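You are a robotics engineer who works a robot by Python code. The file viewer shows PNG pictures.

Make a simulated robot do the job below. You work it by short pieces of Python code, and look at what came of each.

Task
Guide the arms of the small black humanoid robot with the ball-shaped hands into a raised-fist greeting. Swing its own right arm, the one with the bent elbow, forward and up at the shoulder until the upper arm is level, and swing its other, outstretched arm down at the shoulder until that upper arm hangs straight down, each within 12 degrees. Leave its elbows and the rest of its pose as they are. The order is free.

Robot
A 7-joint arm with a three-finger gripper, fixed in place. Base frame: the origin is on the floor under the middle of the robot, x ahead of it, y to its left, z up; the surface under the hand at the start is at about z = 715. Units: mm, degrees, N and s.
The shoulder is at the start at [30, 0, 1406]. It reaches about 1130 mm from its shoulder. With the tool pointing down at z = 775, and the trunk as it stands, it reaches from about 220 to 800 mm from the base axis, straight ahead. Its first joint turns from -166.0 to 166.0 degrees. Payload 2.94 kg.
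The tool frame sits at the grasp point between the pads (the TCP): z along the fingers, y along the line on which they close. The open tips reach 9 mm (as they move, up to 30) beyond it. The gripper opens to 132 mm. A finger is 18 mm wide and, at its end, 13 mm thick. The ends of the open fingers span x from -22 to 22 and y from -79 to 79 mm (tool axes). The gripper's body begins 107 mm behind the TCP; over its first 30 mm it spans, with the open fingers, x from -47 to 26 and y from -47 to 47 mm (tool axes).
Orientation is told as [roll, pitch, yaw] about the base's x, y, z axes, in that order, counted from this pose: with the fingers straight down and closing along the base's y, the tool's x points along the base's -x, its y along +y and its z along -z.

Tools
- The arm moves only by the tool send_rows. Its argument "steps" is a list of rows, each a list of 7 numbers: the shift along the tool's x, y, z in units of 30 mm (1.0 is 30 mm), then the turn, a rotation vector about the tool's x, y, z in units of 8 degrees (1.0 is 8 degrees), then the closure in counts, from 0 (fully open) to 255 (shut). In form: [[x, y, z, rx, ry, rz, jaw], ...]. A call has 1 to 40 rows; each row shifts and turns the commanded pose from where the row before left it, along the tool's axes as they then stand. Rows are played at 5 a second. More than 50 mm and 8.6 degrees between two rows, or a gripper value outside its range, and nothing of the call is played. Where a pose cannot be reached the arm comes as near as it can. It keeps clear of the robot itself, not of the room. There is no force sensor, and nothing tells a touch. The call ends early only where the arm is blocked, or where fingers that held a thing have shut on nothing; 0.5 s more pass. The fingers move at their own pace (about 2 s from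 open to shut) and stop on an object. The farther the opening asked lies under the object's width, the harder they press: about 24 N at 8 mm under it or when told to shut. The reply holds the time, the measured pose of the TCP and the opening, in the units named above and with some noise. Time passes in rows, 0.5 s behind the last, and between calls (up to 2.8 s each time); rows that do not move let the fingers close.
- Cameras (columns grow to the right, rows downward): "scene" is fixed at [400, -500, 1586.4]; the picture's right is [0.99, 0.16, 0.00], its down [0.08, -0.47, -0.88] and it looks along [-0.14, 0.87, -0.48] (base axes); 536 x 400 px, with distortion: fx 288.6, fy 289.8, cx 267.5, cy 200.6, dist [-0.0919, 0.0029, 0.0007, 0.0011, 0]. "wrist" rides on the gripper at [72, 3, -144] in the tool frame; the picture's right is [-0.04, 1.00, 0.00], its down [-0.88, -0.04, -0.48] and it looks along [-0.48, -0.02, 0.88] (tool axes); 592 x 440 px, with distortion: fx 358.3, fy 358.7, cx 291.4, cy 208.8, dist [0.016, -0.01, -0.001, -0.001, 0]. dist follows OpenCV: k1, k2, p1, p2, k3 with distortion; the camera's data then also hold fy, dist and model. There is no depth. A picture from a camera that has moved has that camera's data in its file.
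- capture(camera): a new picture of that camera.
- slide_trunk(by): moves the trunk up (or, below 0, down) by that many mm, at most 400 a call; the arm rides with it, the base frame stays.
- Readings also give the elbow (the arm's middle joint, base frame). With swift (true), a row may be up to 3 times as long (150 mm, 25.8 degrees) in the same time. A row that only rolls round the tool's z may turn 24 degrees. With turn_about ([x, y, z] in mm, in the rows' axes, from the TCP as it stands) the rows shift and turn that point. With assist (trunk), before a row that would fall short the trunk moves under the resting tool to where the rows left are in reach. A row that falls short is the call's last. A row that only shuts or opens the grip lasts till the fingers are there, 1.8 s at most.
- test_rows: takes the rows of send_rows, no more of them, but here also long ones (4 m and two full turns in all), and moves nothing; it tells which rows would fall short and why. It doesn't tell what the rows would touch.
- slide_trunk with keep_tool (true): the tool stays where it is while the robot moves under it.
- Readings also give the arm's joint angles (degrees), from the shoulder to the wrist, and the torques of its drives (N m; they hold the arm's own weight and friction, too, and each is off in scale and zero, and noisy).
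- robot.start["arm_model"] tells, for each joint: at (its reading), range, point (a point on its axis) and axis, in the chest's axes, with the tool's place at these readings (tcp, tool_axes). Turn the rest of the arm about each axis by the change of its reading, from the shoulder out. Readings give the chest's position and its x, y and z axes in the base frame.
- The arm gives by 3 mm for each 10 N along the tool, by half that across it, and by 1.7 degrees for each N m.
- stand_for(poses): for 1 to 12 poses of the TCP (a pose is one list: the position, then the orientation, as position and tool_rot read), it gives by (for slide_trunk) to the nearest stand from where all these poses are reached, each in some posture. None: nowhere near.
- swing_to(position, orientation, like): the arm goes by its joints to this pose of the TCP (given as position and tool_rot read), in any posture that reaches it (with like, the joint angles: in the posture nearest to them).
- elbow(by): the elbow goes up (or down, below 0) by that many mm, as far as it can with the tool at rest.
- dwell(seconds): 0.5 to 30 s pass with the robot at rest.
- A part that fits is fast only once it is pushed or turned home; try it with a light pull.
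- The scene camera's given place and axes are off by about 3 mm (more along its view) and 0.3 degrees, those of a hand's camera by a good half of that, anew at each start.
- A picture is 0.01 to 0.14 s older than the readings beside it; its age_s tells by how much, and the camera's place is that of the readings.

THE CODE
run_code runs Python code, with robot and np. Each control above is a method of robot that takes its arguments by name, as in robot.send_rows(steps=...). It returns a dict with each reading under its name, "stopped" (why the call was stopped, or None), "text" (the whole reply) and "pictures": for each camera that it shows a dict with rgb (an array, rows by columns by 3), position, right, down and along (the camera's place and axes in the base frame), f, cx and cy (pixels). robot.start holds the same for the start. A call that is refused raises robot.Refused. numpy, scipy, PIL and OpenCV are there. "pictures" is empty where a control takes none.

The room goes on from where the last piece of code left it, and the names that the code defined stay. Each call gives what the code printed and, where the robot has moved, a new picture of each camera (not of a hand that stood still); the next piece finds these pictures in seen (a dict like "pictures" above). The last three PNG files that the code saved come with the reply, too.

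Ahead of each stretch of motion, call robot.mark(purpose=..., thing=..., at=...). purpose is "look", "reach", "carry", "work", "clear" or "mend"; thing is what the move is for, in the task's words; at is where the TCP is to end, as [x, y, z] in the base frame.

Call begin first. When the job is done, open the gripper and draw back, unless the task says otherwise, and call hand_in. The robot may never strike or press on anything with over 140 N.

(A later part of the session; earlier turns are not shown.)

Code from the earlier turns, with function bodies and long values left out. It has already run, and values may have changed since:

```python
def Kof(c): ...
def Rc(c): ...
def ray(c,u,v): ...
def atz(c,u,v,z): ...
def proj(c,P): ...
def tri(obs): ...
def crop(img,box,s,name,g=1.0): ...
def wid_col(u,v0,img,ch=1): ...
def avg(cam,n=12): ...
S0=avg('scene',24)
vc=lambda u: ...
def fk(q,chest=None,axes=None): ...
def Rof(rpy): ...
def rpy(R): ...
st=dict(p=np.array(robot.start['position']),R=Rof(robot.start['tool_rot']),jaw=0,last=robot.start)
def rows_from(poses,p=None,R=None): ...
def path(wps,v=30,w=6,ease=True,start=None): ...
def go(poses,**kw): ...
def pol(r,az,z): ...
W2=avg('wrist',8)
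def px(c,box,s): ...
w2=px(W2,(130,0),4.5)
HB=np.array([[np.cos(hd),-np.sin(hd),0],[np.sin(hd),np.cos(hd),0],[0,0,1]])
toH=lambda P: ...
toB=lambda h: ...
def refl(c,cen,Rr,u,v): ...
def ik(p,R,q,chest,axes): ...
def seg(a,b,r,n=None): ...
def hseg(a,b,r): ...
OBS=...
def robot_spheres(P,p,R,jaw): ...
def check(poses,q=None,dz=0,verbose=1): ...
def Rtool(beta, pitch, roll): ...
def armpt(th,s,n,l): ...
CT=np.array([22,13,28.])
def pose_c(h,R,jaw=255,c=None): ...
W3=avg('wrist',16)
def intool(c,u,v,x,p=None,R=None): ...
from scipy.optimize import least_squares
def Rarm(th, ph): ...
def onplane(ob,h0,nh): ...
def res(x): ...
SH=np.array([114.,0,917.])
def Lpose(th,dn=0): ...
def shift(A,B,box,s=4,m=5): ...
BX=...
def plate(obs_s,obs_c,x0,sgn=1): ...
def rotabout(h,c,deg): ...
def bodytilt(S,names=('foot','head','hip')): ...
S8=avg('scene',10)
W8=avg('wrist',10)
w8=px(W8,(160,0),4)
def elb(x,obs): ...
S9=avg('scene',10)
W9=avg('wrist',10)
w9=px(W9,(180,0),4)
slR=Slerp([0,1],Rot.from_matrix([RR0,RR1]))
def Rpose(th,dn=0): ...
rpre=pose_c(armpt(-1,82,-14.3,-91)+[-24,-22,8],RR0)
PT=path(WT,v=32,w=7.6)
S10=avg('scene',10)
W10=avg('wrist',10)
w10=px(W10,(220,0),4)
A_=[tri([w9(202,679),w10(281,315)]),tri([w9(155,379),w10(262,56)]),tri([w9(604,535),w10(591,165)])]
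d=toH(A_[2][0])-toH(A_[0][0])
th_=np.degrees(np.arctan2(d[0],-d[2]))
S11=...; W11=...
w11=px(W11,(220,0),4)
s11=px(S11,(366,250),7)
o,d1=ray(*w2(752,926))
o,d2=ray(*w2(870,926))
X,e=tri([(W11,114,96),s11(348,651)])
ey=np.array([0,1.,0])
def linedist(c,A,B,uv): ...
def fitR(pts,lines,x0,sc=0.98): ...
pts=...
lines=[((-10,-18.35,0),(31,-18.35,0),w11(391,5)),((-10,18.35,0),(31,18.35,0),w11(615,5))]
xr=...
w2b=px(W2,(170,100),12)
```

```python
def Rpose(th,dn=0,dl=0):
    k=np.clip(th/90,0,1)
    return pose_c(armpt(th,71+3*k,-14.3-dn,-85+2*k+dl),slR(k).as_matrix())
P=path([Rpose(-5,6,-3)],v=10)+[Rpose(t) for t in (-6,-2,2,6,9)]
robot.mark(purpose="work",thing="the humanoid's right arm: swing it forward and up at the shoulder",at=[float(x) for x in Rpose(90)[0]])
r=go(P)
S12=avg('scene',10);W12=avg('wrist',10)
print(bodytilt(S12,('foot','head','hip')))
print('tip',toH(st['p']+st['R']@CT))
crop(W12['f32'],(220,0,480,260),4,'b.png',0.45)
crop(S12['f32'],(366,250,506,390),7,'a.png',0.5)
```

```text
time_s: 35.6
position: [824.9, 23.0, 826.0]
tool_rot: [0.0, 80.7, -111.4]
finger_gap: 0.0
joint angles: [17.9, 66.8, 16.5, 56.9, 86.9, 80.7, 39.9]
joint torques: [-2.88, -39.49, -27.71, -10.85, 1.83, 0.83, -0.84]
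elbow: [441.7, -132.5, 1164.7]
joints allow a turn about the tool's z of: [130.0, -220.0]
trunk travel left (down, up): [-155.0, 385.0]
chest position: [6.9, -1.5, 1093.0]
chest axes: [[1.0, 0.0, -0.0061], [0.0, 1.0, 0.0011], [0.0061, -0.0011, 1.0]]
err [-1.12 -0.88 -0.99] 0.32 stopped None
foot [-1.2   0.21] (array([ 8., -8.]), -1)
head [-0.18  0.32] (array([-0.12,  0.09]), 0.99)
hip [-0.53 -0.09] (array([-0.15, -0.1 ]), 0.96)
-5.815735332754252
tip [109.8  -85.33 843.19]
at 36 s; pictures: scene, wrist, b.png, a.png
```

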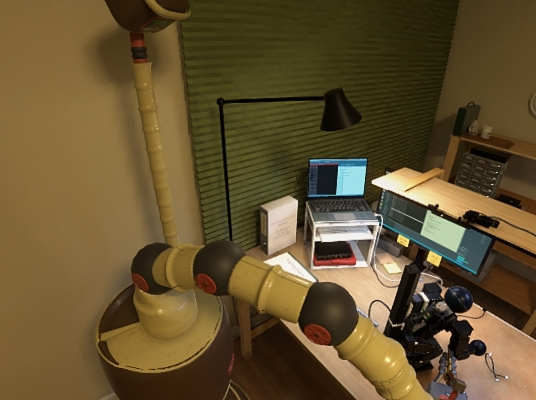

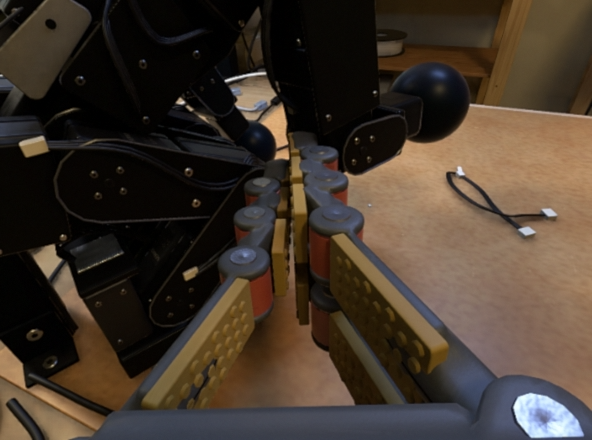

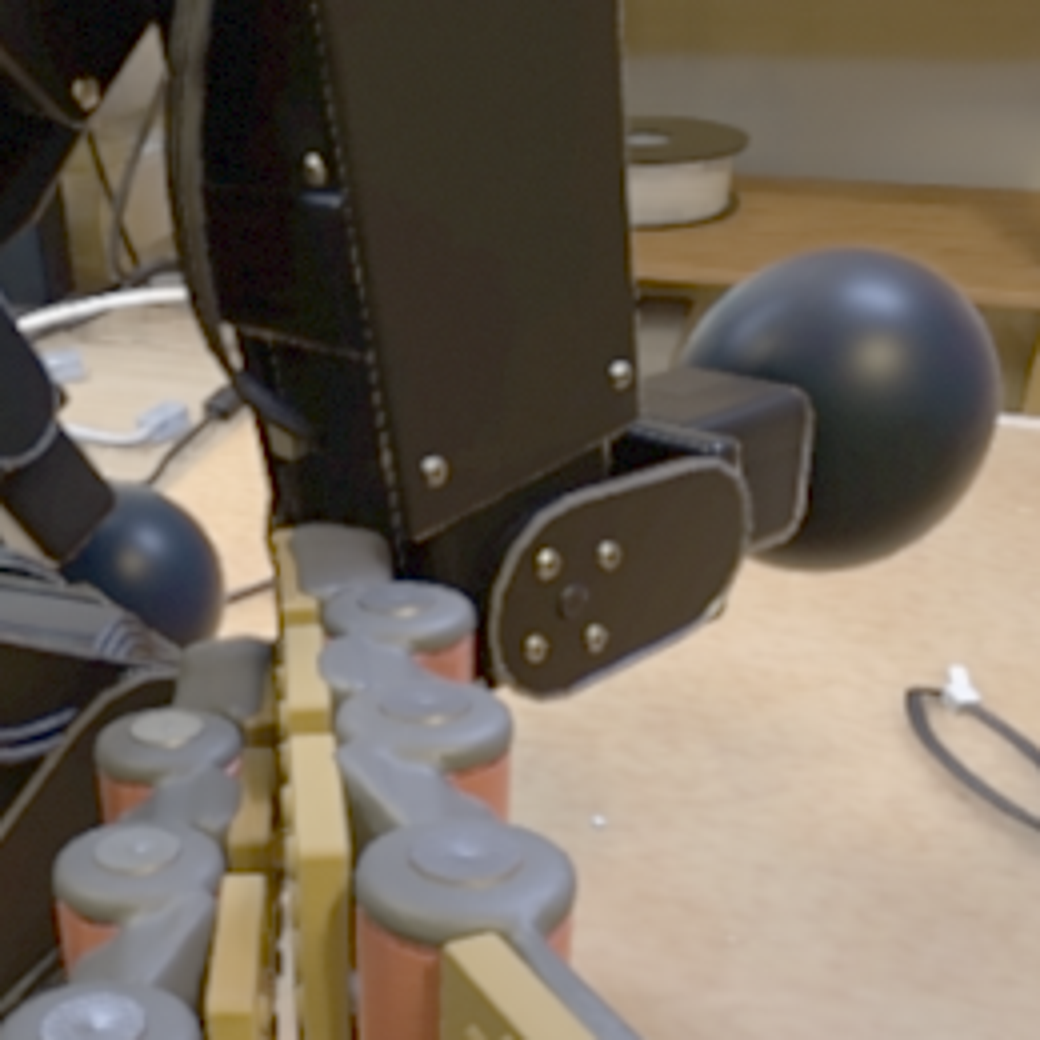

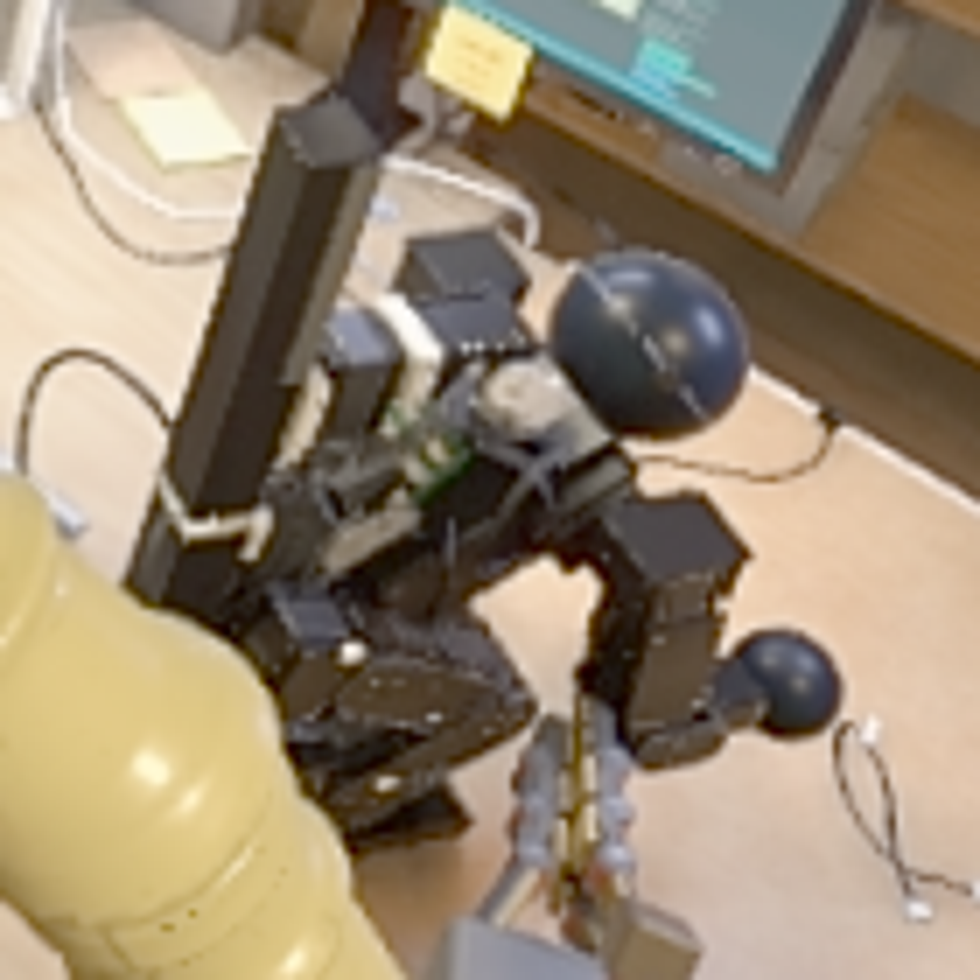

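```python
w12=px(W12,(220,0),4)
for l in (-96,):
    print(l,'plate',[onplane(o,(0,l,0),ey).round(1) for o in (w12(412,541),w12(638,420),w12(434,468),w12(620,373))],'elbow',onplane(w12(572,601),(0,l-3,0),ey))
P=[Rpose(t) for t in (12,17,22,27,32,37,42,47,52,55)]
r=go(P)
S13=avg('scene',10);W13=avg('wrist',10)
print(bodytilt(S13,('head','hip')))
print('tip',toH(st['p']+st['R']@CT))
crop(W13['f32'],(160,0,460,240),4,'b.png',0.45)
crop(S13['f32'],(386,250,526,390),7,'a.png',0.5)
```

```text
-96 plate [array([106.9, -96. , 846.4]), array([144.6, -96. , 850.4]), array([110.1, -96. , 854.3]), array([140.3, -96. , 857.4])] elbow [131.87 -99.   830.81]
time_s: 38.0
position: [877.7, 40.3, 842.1]
tool_rot: [2.9, 86.2, -109.2]
finger_gap: 0.0
joint angles: [15.5, 75.6, 11.5, 46.4, 91.8, 82.8, 46.1]
joint torques: [-3.73, -42.86, -30.81, -12.63, 2.72, 1.64, -0.86]
elbow: [458.0, -118.9, 1117.5]
joints allow a turn about the tool's z of: [120.0, -230.0]
trunk travel left (down, up): [-155.0, 385.0]
chest position: [7.4, -1.3, 1093.3]
chest axes: [[1.0, -0.0001, -0.0072], [0.0001, 1.0, 0.0009], [0.0072, -0.0009, 1.0]]
err [-0.82 -1.15 -1.36] 0.34 stopped None
head [-0.18  0.32] (array([-0.05,  0.06]), 0.99)
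hip [-0.53 -0.09] (array([ 0.02, -0.21]), 0.91)
0.09309379121678145
tip [164.36 -84.78 862.24]
at 38 s; pictures: scene, wrist, b.png, a.png
```

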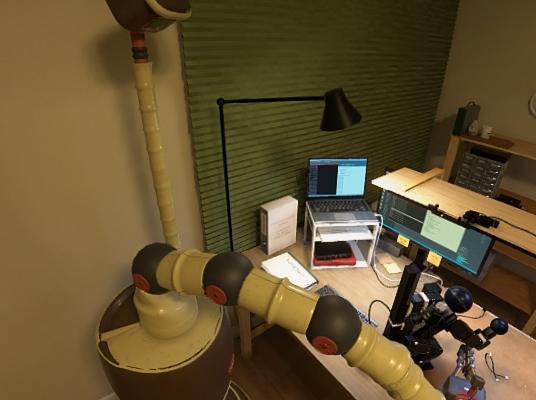

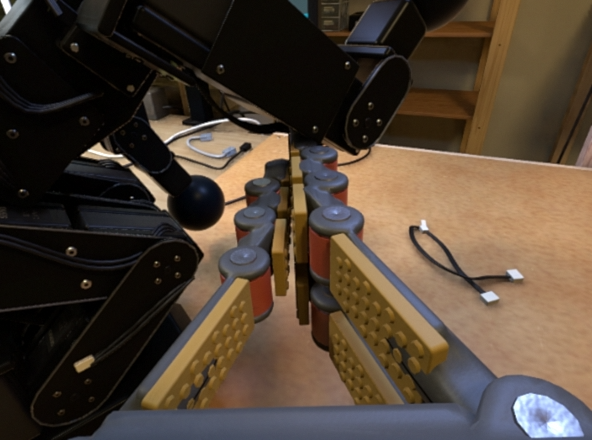

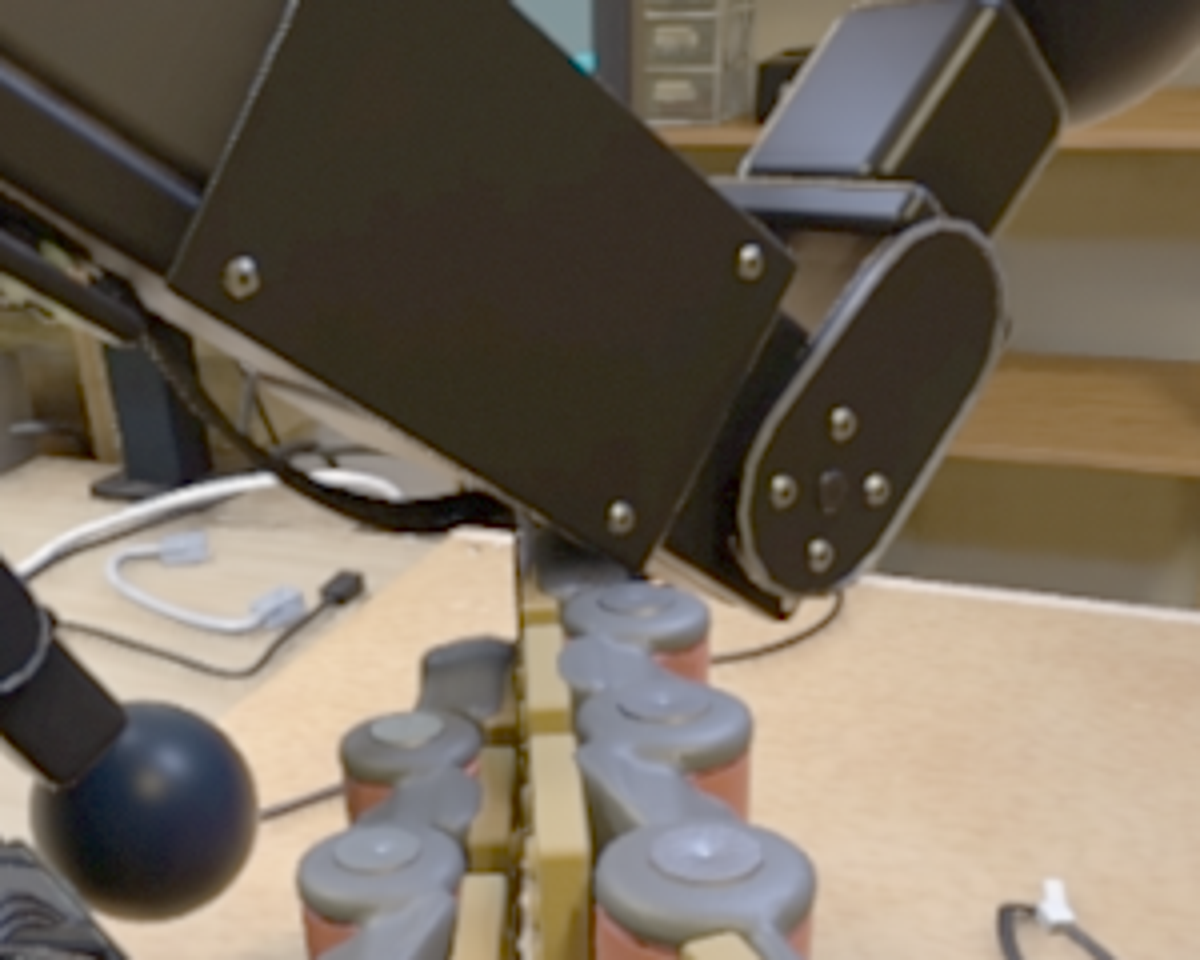

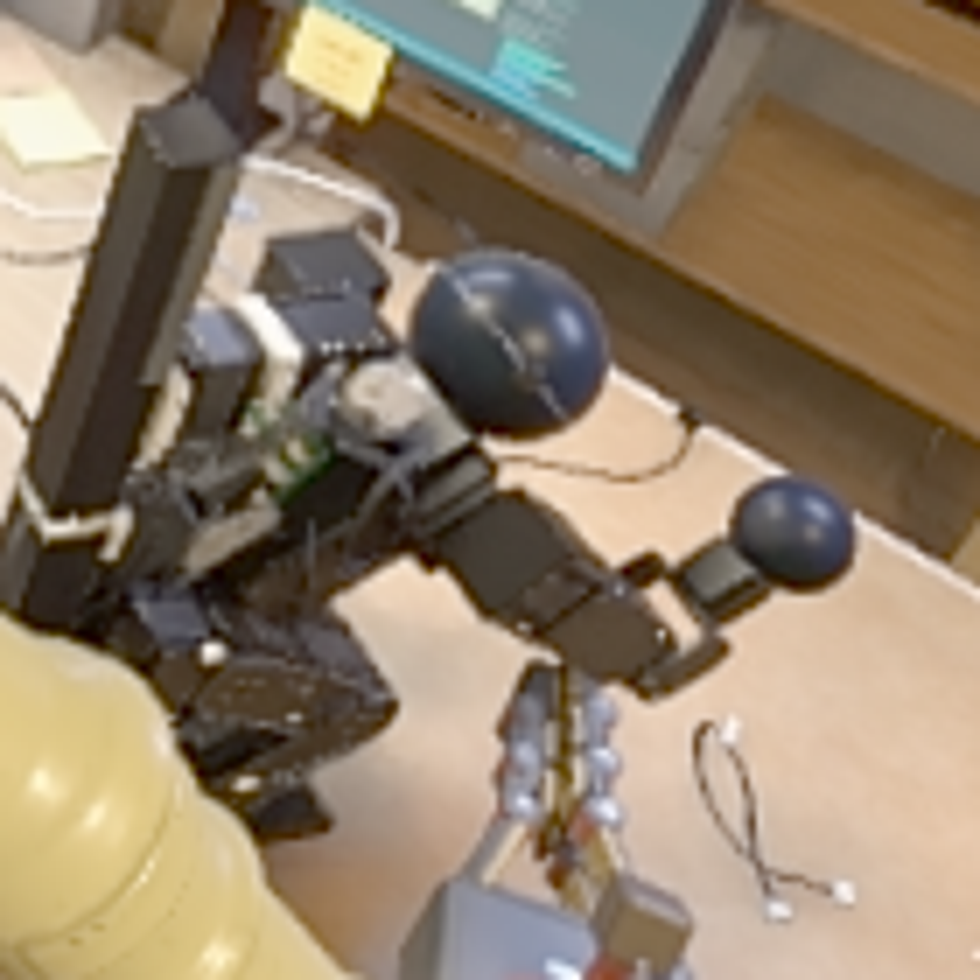

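```python
w13=px(W13,(160,0),4)
V=[dict(sb=w11(416,307),sf=w11(576,289),cb=w11(390,371),cf=w11(582,340),e=w11(508,470),e1=w11(494,425),e2=w11(543,441),e3=w11(521,514),e4=w11(471,502),ball=w11(725,440)),
   dict(sb=w12(434,468),sf=w12(620,373),cb=w12(412,541),cf=w12(638,420),e=w12(572,601),e1=w12(547,563),e2=w12(608,555),e3=w12(595,638),e4=w12(536,647),ball=w12(835,410)),
   dict(sb=w13(620,517),sf=w13(750,262),cb=w13(641,573),cf=w13(795,264),e=w13(830,490),e1=w13(784,491),e2=w13(842,424),e3=w13(876,489),e4=w13(820,554),st=w13(241,277),ct=w13(168,284),ball=px(S13,(386,250),7)(793,534))]
def bundle(V,th0):
    names=['sb','sf','cb','cf','e','e1','e2','e3','e4','ball']
    X0=np.array([[60,-15,-96],[60,15,-96],[66,-18,-96],[66,18,-96],[85,0,-99],[78,-3,-99],[81,7,-99],[92,3,-99],[88,-7,-99],[95,70,-85]],float)
    n=len(V)
    def res(x):
        c=np.array([x[0],0,x[1]]);X=x[2+n:].reshape(-1,3);out=[]
        for v,t in zip(V,x[2:2+n]):
            R=Rarm(t,0)
            for k,a in zip(names,X):
                if k in v: out+=list(proj(v[k][0],toB(c+R@a))[0]-v[k][1:])
        out+=[X[4,1]*3,(x[0]-114)*0.2,(x[1]-917)*0.2]
        return out
    f=least_squares(res,np.r_[114,917,th0,X0.ravel()]);print(f.x[:2+n],'max res',np.abs(f.fun).max().round(2));print(dict(zip(names,f.x[2+n:].reshape(-1,3).round(1).tolist())));return f.x
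xb=bundle(V,[-4,11,55])
for l in (-94,-97): 
    a,b,c=[onplane(V[2][k],(0,l,0),ey) for k in ('st','sb','sf')];print(a,b,c,np.degrees(np.arctan2((b-a)[0],-(b-a)[2])),np.degrees(np.arctan2((c-b)[2],(c-b)[0])))
```

```text
[113.47 916.73  -9.92   6.18  52.19] max res 1.2
{'sb': [58.8, -14.2, -100.5], 'sf': [58.3, 14.5, -101.2], 'cb': [66.1, -17.7, -100.4], 'cf': [65.4, 18.1, -100.7], 'e': [79.4, 0.0, -107.5], 'e1': [73.2, -3.1, -106.6], 'e2': [76.3, 6.4, -107.2], 'e3': [85.8, 3.2, -108.3], 'e4': [82.7, -6.3, -107.7], 'ball': [90.2, 76.7, -88.4]}
[114.33 -94.   898.11] [156.86 -94.   866.35] [175.95 -94.   890.47] 53.24760744942528 51.649998397433414
[112.82 -97.   898.71] [154.26 -97.   867.76] [172.87 -97.   891.27] 53.2476074494253 51.64999839743337
at 38 s; pictures: none, as the robot has not moved
```

```python
P=[Rpose(t) for t in (58,63,68,73,78,83,87,90)]
r=go(P)
S14=avg('scene',10);W14=avg('wrist',10)
print(bodytilt(S14,('head','hip')))
print('tip',toH(st['p']+st['R']@CT))
crop(W14['f32'],(140,0,440,240),4,'b.png',0.45)
crop(S14['f32'],(386,250,526,390),7,'a.png',0.5)
```

```text
time_s: 40.0
position: [904.3, 51.2, 881.1]
tool_rot: [-23.4, 89.8, -135.6]
finger_gap: 0.0
joint angles: [14.4, 77.1, 8.9, 43.0, 94.8, 83.9, 50.5]
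joint torques: [-2.53, -42.75, -30.21, -13.0, 2.47, 1.47, -0.84]
elbow: [458.9, -108.4, 1117.6]
joints allow a turn about the tool's z of: [120.0, -230.0]
trunk travel left (down, up): [-155.0, 385.0]
chest position: [7.7, -0.8, 1093.3]
chest axes: [[1.0, 0.0, -0.0075], [0.0, 1.0, 0.0005], [0.0075, -0.0005, 1.0]]
err [3.92 1.39 0.4 ] 0.2 stopped None
head [-0.18  0.32] (array([-0.01,  0.05]), 1.0)
hip [-0.53 -0.09] (array([-4.47,  3.15]), 0.4)
4.972268158421337
tip [192.22 -82.7  902.99]
at 40 s; pictures: scene, wrist, b.png, a.png
```

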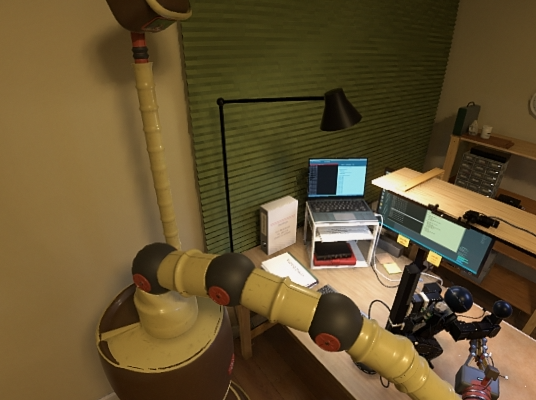

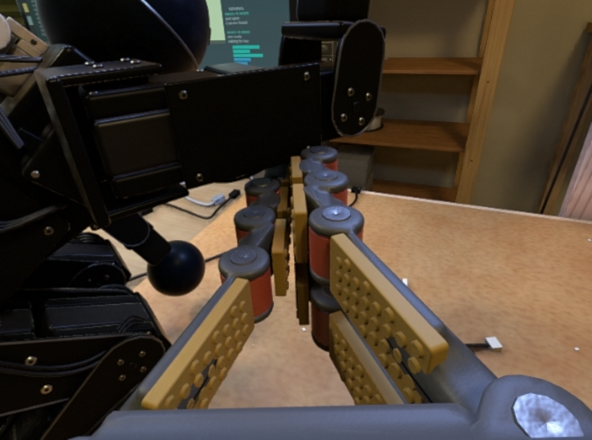

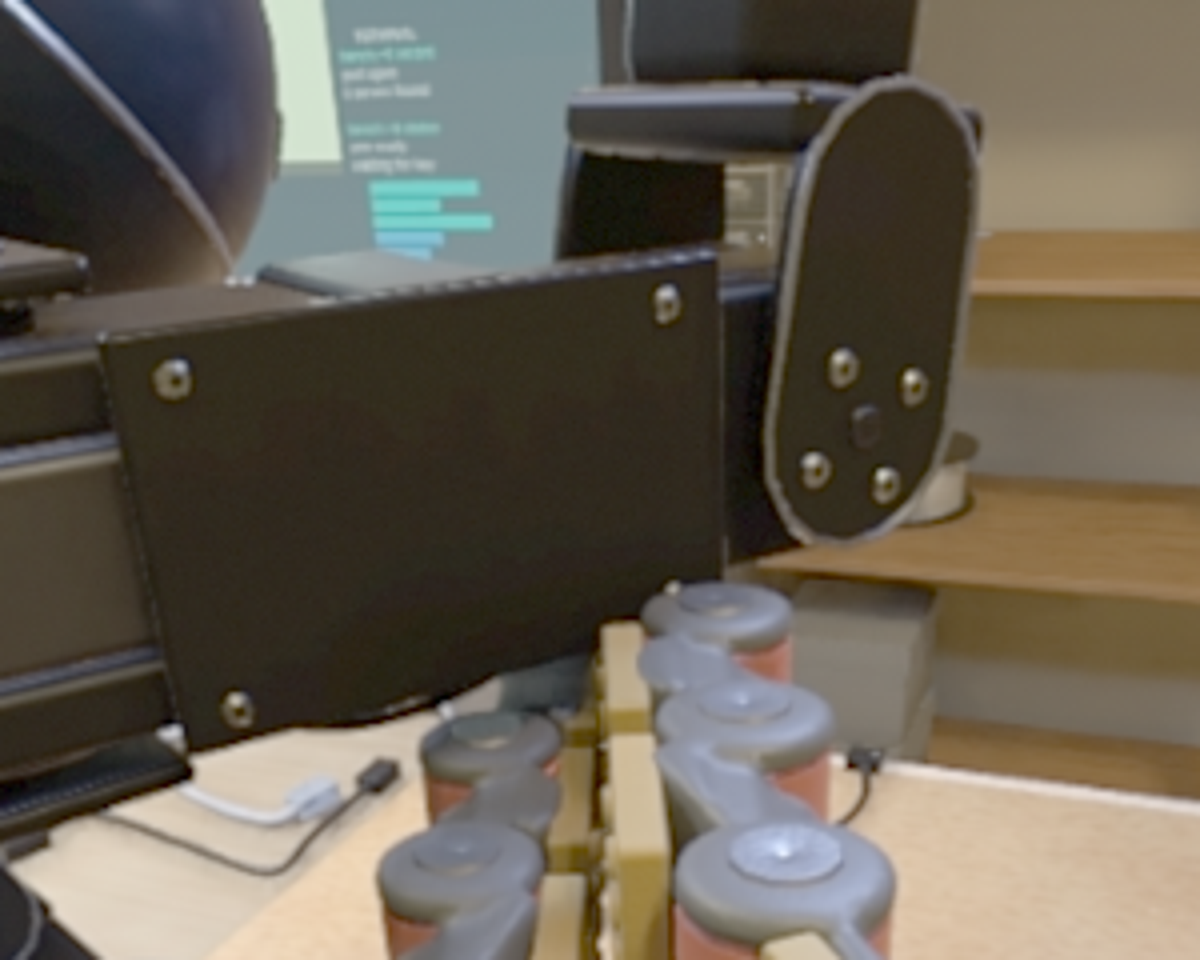

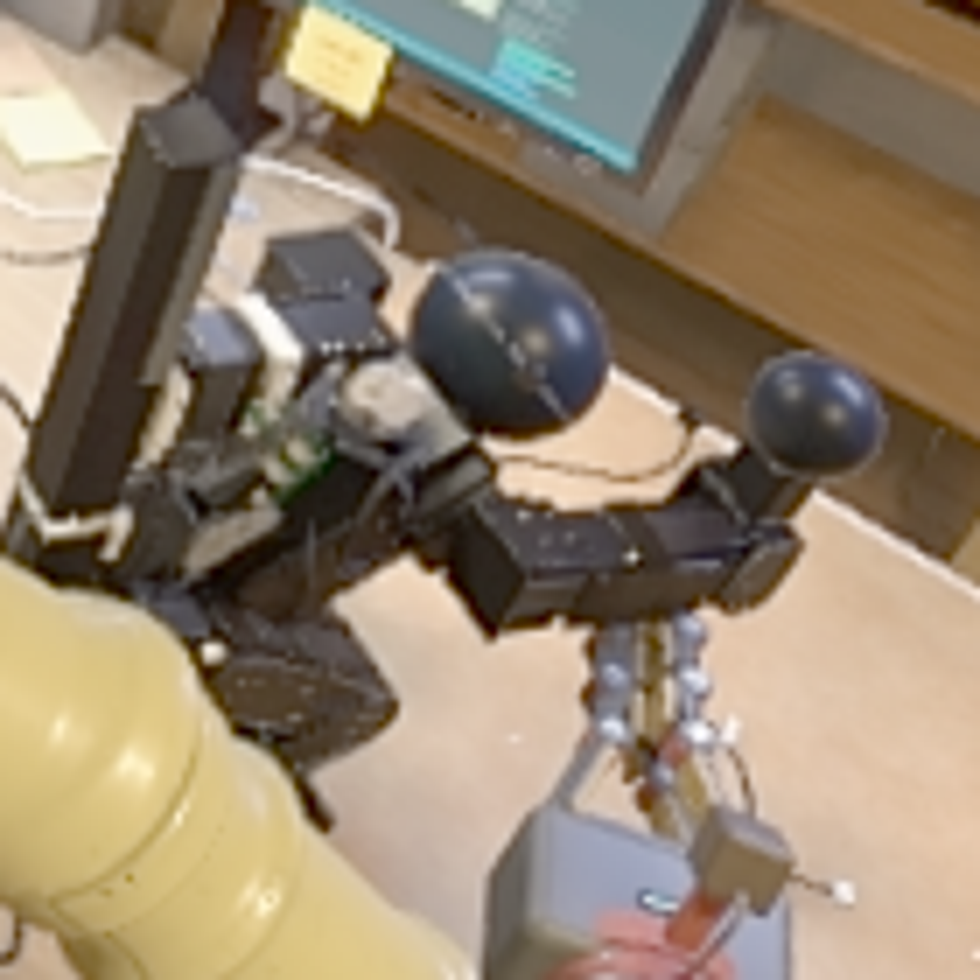

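```python
w14=px(W14,(140,0),4)
V.append(dict(sf=w14(667,304),cf=w14(717,252),e=w14(865,427),e1=w14(815,470),e2=w14(842,368),e3=w14(913,386),e4=w14(885,485),ball=px(S14,(386,250),7)(817,413)))
xb=bundle(V,[-10,6,52,92])
a,b=[onplane(o,(0,l,0),ey) for o,l in ((w14(173,379),-95),(w14(667,304),-101))];print(a,b,np.degrees(np.arctan2((b-a)[0],-(b-a)[2])))
OBS['rarm']=np.r_[hseg(armpt(92,-8,0,-77),armpt(92,90,0,-86),22),hseg((195,-87,920),(203,-88,997),22)]
p0=st['p'];R_=st['R']
WC=[(p0+HB@[-5,-8,-12],R_,255),(p0+HB@[-28,-42,-14],R_,255),(p0+HB@[-70,-105,5],Rtool(51,0,0),150),(p0+HB@[-95,-150,25],Rtool(50,-3,0),0)]
PCL=path(WC,v=16);PCL=[(a,b,255 if c>250 else 0) for a,b,c in PCL];print([c for a,b,c in PCL])
q=check(path(WC,v=16)[3:],verbose=4)
print(robot.test_rows(steps=rows_from(PCL))['text'])
```

```text
[113.08 917.1   -9.63   6.33  52.13  91.45] max res 1.18
{'sb': [58.9, -14.2, -100.8], 'sf': [58.8, 14.6, -101.3], 'cb': [66.2, -17.8, -100.6], 'cf': [65.8, 18.2, -100.7], 'e': [79.7, 0.0, -107.6], 'e1': [73.4, -3.2, -106.8], 'e2': [76.6, 6.4, -107.3], 'e3': [86.0, 3.1, -108.5], 'e4': [82.7, -6.5, -108.0], 'ball': [91.8, 78.7, -87.0]}
[125.04 -95.   932.79] [ 171.91 -101.    933.19] 90.49766434686832
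[255, 255, 255, 255, 0, 0, 0, 0, 0, 0, 0, 0, 0]
0 [18. 78.  9. 42. 92. 87. 50.] 0.0 wrist [ 783. -250.  874.] elb [ 456. -145. 1106.]
4 [22. 76.  9. 44. 90. 89. 50.] 0.2 wrist [ 760. -307.  887.] elb [ 443. -177. 1121.]
8 [27. 76.  9. 43. 90. 94. 51.] 0.2 wrist [ 741. -363.  897.] elb [ 430. -207. 1123.]
9 [27. 76.  9. 43. 90. 94. 52.] 0.1 wrist [ 739. -369.  898.] elb [ 428. -210. 1122.]
{('fing', 'back'): (69, 0), ('fing', 'rarm'): (25, 0)}
every row is in reach
at 40 s; pictures: scene, wrist
```

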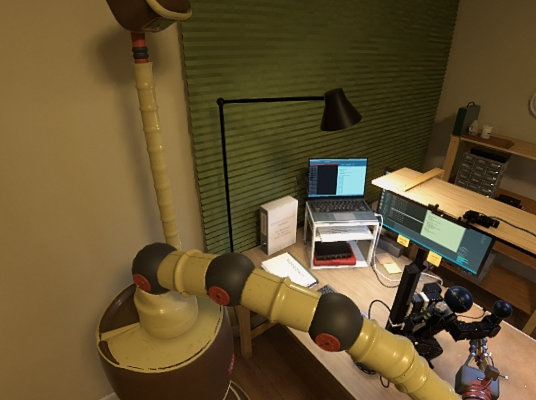

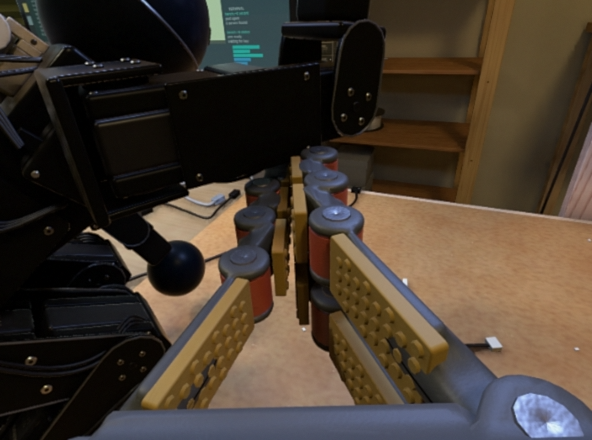

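```python
for X in ((739,-369,898),(740,-330,890),(600,-280,1000)): print([proj(c,X)[0].round(0) for c in (S0,W2,W3)])
robot.mark(purpose="clear",thing="the humanoid's raised right arm",at=[float(x) for x in PCL[-1][0]])
r=go(PCL[:4])
S15=avg('scene',10);W15=avg('wrist',10)
print(bodytilt(S15,('head',)))
print('fist shift',shift(S14,S15,(491,298,514,319)))
crop(W15['f32'],(140,0,440,240),4,'b.png',0.45)
```

```text
[array([466., 519.]), array([-108.,   79.]), array([-217.,  -29.])]
[array([462., 500.]), array([-76.,  78.]), array([-178.,  -31.])]
[array([403., 450.]), array([-191.,  -52.]), array([-272., -149.])]
time_s: 41.8
position: [888.0, 5.6, 869.0]
tool_rot: [-22.7, 89.8, -134.9]
finger_gap: 0.0
joint angles: [17.8, 78.2, 9.1, 42.4, 92.7, 86.6, 49.9]
joint torques: [-0.94, -40.16, -28.88, -11.8, 1.64, 1.18, -0.77]
elbow: [453.4, -137.8, 1109.0]
joints allow a turn about the tool's z of: [120.0, -230.0]
trunk travel left (down, up): [-155.0, 385.0]
chest position: [7.3, -1.1, 1093.3]
chest axes: [[1.0, -0.0001, -0.0071], [0.0001, 1.0, 0.0007], [0.0071, -0.0007, 1.0]]
err [-1.12  1.45  1.9 ] 0.0 stopped None
head [-0.18  0.32] (array([-0.01,  0.05]), 1.0)
0.13945780009867184
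fist shift (array([ 0.01, -0.  ]), 1.0)
at 42 s; pictures: scene, wrist, b.png
```

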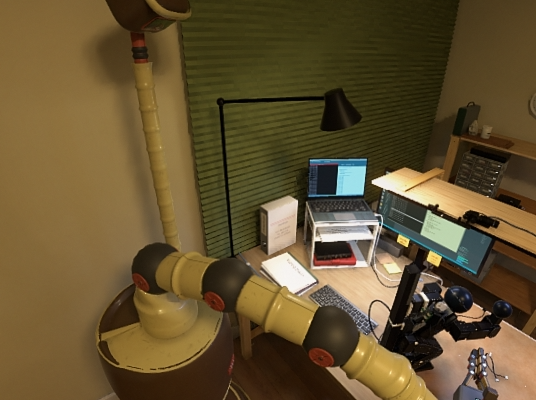

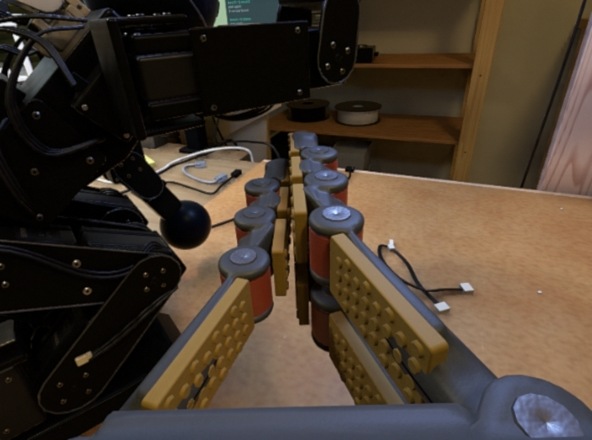

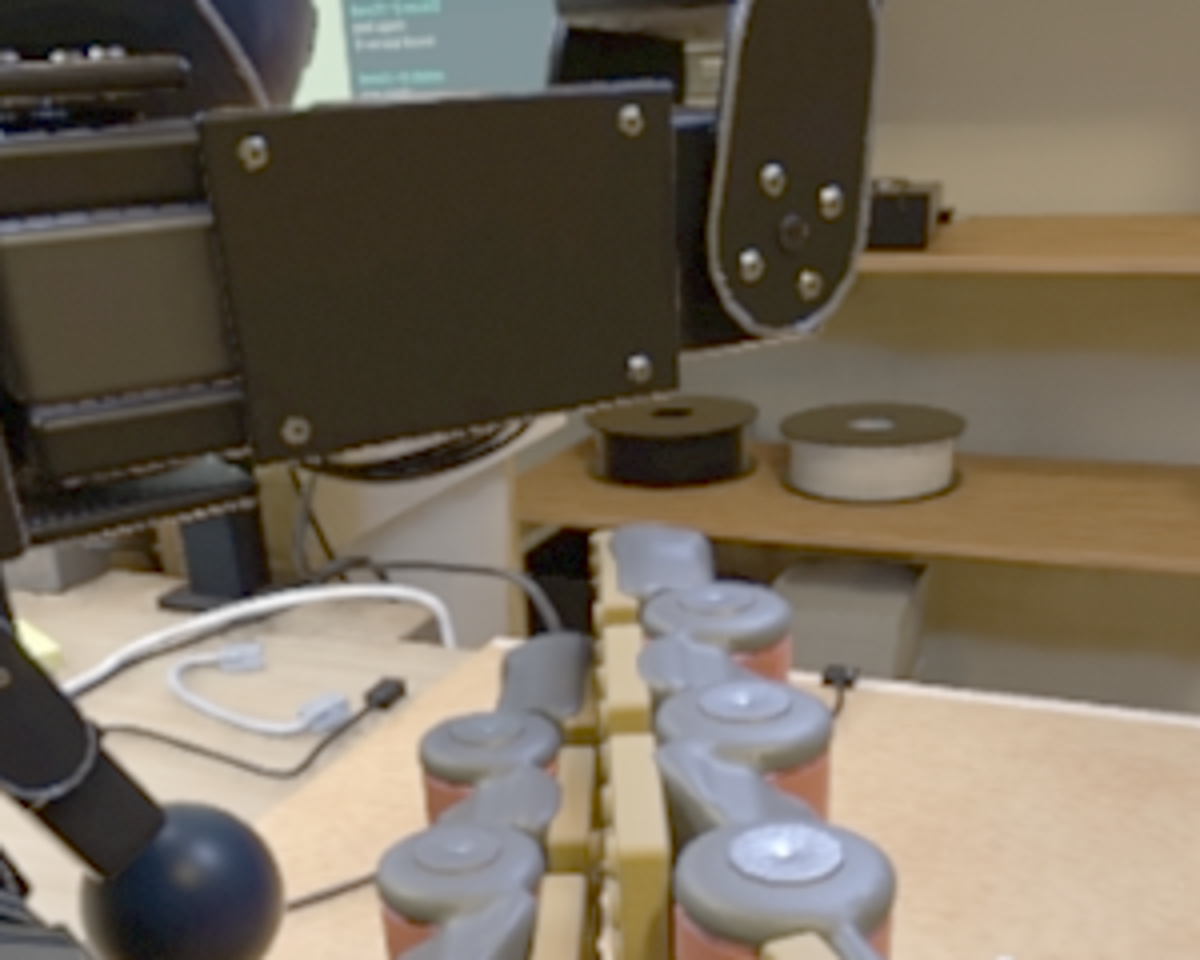

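```python
WC=[((868,-42,890),Rtool(48,0,0),150),((845,-82,970),Rtool(40,0,0),0)]
Pq=path(WC,v=15);q=check(Pq,verbose=5)
PCL=[(a,b,0) for a,b,c in Pq]
robot.mark(purpose="clear",thing="the humanoid robot",at=[float(x) for x in PCL[-1][0]])
r=go(PCL)
S16=avg('scene',12);W16=avg('wrist',10)
print('fist shift',shift(S14,S16,(491,298,514,319)))
for n,b in dict(BX,lamp=(315,84,366,135),lsh=None).items():
    if n not in('rhand','rsh','lsh'): print(n,shift(S0,S16,b))
crop(W16['f32'],(0,0,592,440),2,'b.png',0.5)
crop(S16['f32'],(386,250,526,390),7,'a.png',0.5)
```

```text
0 [18. 77. 10. 44. 93. 86. 49.] 0.1 wrist [ 777. -254.  876.] elb [ 454. -148. 1113.]
5 [23. 67. 14. 54. 94. 86. 45.] 0.0 wrist [ 729. -297.  911.] elb [ 433. -175. 1174.]
10 [25. 55. 17. 64. 97. 83. 43.] 0.1 wrist [ 690. -309.  975.] elb [ 406. -179. 1248.]
{('fing', 'back'): (68, 0), ('fing', 'rarm'): (30, 0)}
time_s: 44.3
position: [844.0, -82.7, 968.8]
tool_rot: [-168.5, 89.7, 67.4]
finger_gap: 132.0
joint angles: [24.8, 55.9, 17.2, 63.5, 97.1, 83.9, 42.7]
joint torques: [-0.96, -37.33, -28.62, -11.3, 1.27, 1.45, -0.81]
elbow: [402.3, -172.9, 1243.7]
joints allow a turn about the tool's z of: [130.0, -220.0]
trunk travel left (down, up): [-155.0, 385.0]
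chest position: [6.6, -2.3, 1091.9]
chest axes: [[1.0, 0.0, -0.0062], [0.0, 1.0, 0.0013], [0.0062, -0.0013, 1.0]]
err [-1.  -0.7 -1.2] 0.32 stopped None
fist shift (array([0.01, 0.  ]), 1.0)
foot (array([ 5.  , -1.75]), -1)
head (array([-0.01,  0.05]), 1.0)
post (array([-0.,  0.]), 1.0)
postbase (array([ 0., -5.]), -1)
mouse (array([-5.,  5.]), -1)
hip (array([-0.08, -0.07]), 0.98)
pivot (array([0.01, 0.01]), 0.99)
white (array([ 0.04, -0.04]), 0.98)
lamp (array([-0.01, -0.01]), 0.99)
at 44 s; pictures: scene, wrist, b.png, a.png
```

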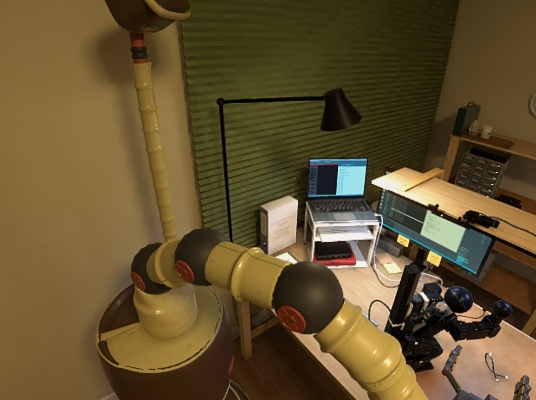

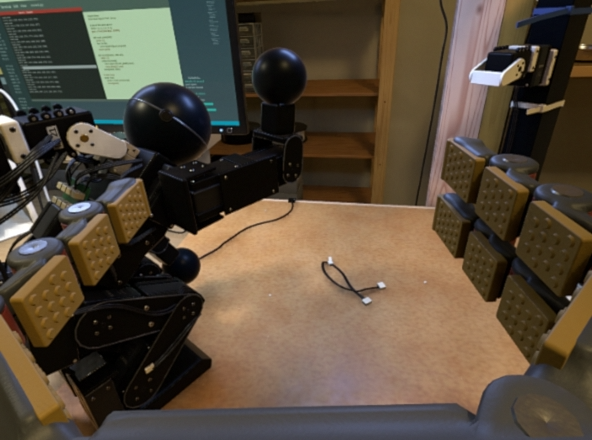

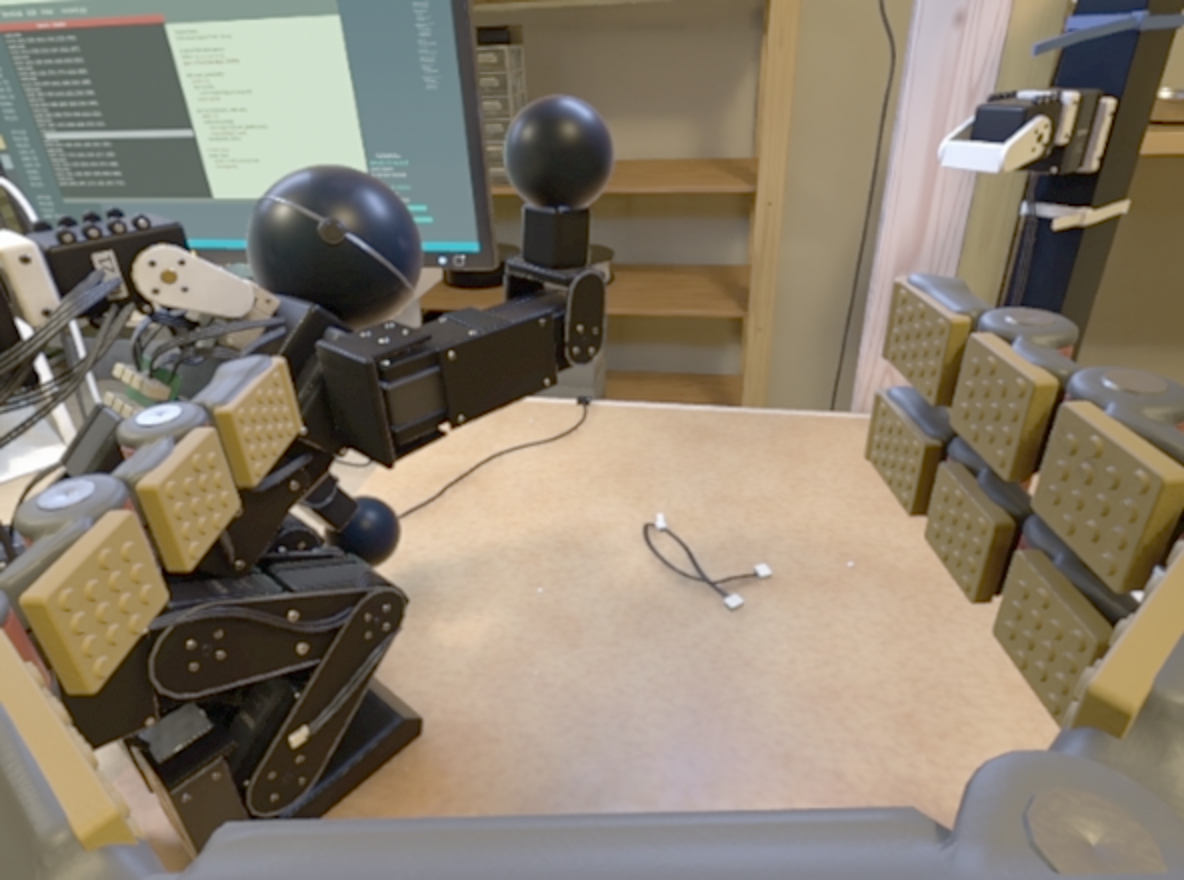

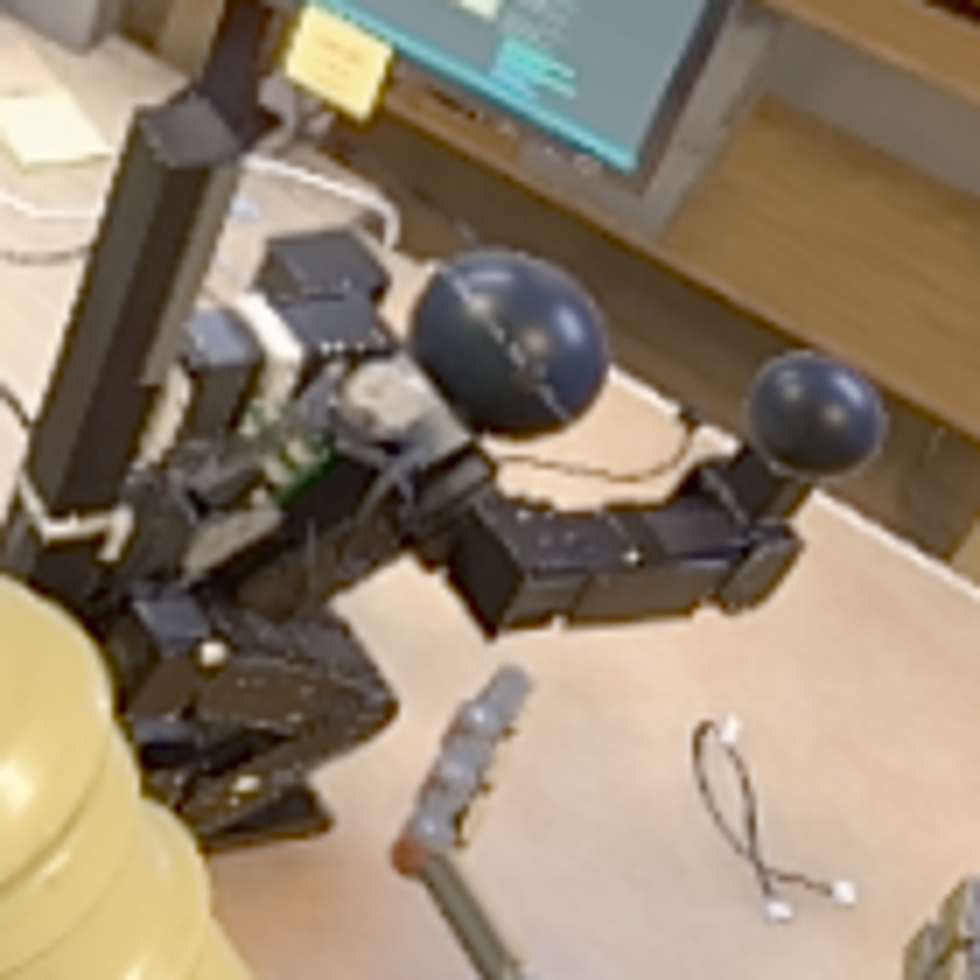

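```python
w15=px(W15,(140,0),4);w16=px(W16,(0,0),2)
a,ea=tri([w14(173,379),w15(253,151),w16(450,355)]);b,eb=tri([w14(667,304),w15(631,120),w16(549,326)]);d=toH(b)-toH(a)
print('right upper arm elevation',np.degrees(np.arcsin(d[2]/np.linalg.norm(d))),ea,eb)
X,e=tri([w13(145,811),(W14,176,268),(W15,185.5,224),w16(364,531)]);h=toH(X)-SH;h0=np.array([262.2,45.8,904])-SH
ang=lambda h:np.degrees(np.arctan2(h[0],-h[2]))
print('left hand',toH(X),e,'upper arm now',68.3+ang(h)-ang(h0),'radius',np.hypot(h[0],h[2]),np.hypot(h0[0],h0[2]))
X,e=tri([w16(559,153),px(S16,(386,250),7)(817,413)]);h=toH(X)-SH;h0=np.array([177,-86,814])-[113,0,916]
print('right fist',toH(X),e,'radius',np.hypot(h[0],h[2]),np.hypot(h0[0],h0[2]))
print('left shoulder since S13',shift(S13,S16,(420,280,444,295)))
```

```text
right upper arm elevation 2.4528306620686786 [1.0, 0.7, 1.5] [0.7, 0.5, 0.2]
left hand [146.25  48.93 767.6 ] [0.3, 0.5, 0.6, 0.4] upper arm now -4.5065613552359025 radius 152.84068771788077 148.76908280956764
right fist [209.32 -80.75 993.9 ] [0.5, 0.5] radius 122.47506384462324 120.41594578792295
left shoulder since S13 (array([ 0.01, -0.01]), 1.0)
at 44 s; pictures: none, as the robot has not moved
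```

```python
def ballfit(obs,Rb=21.8):
    D=np.array([ray(*o)[1] for o in obs]);o=ray(*obs[0])[0];n=np.linalg.lstsq(D,np.ones(len(D)),rcond=None)[0];c=1/np.linalg.norm(n);d=n*c
    oh=toH(o);dh=d@HB;P=oh+dh*(46-oh[1])/dh[1];h=P-SH
    print('by size',(oh+dh*Rb/np.sqrt(1-c*c)).round(1),'on l=46',P.round(1),'ang',round(ang(h),1),'r',round(np.hypot(h[0],h[2]),1),'Rb',round(np.linalg.norm(P-oh)*np.sqrt(1-c*c),1));return oh,dh
L=[]
ballfit([w8(856,590),w8(900,682),w8(1000,714),w8(1100,685),w8(1060,411),(W8,453,140)])
ballfit([w9(832,520),w9(890,588),w9(975,609),w9(1080,575),w9(1005,283),w9(1100,318),(W9,470,105)])
ballfit([w10(766,130),w10(820,194),w10(885,210),w10(1000,165),w10(1060,85),w10(1076,10)])
ballfit([w12(135,483),w12(195,515),w12(222,580),w12(205,632)])
ballfit([w13(160,702),w13(230,738),w13(258,810),w13(225,888),w13(145,919),w13(65,888),w13(32,810)])
ballfit([w15(190,803),w15(255,833),w15(283,900),w15(82,900),w15(100,955)])
for A,B,n in((S9,S10,'9-10'),(S10,S11,'10-11'),(S11,S12,'11-12'),(S12,S16,'12-16')): print(n,shift(A,B,(420,280,444,295)))
T=np.concatenate([S_['f32'][276:301,416:448] for S_ in (S8,S9,S10,S11,S16)],1);crop(T,(0,0,T.shape[1],T.shape[0]),10,'a.png',0.55)
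crop(W12['f32'],(160,30,300,180),7,'b.png',0.4)
crop(W13['f32'],(90,90,240,240),7,'c.png',0.4)
```

```text
by size [160.9  59.5 786.7] on l=46 [170.2  46.  774. ] ang 21.5 r 153.6 Rb 23.8
by size [136.7  56.6 775.2] on l=46 [142.7  46.  764.9] ang 10.7 r 154.8 Rb 23.4
by size [135.2  58.3 777. ] on l=46 [142.9  46.  764.2] ang 10.7 r 155.5 Rb 23.4
by size [155.4  57.7 765.2] on l=46 [148.8  46.  772. ] ang 13.5 r 149.1 Rb 20.8
by size [141.5  33.2 776.9] on l=46 [146.   46.  769.3] ang 12.2 r 151.1 Rb 22.9
by size [141.   33.9 776.5] on l=46 [144.9  46.  769.5] ang 11.8 r 150.7 Rb 22.7
9-10 (array([0.06, 0.08]), 0.92)
10-11 (array([0.01, 0.07]), 0.92)
11-12 (array([ 0.15, -0.07]), 0.98)
12-16 (array([ 0.03, -0.02]), 1.0)
at 44 s; pictures: a.png, b.png, c.png
```

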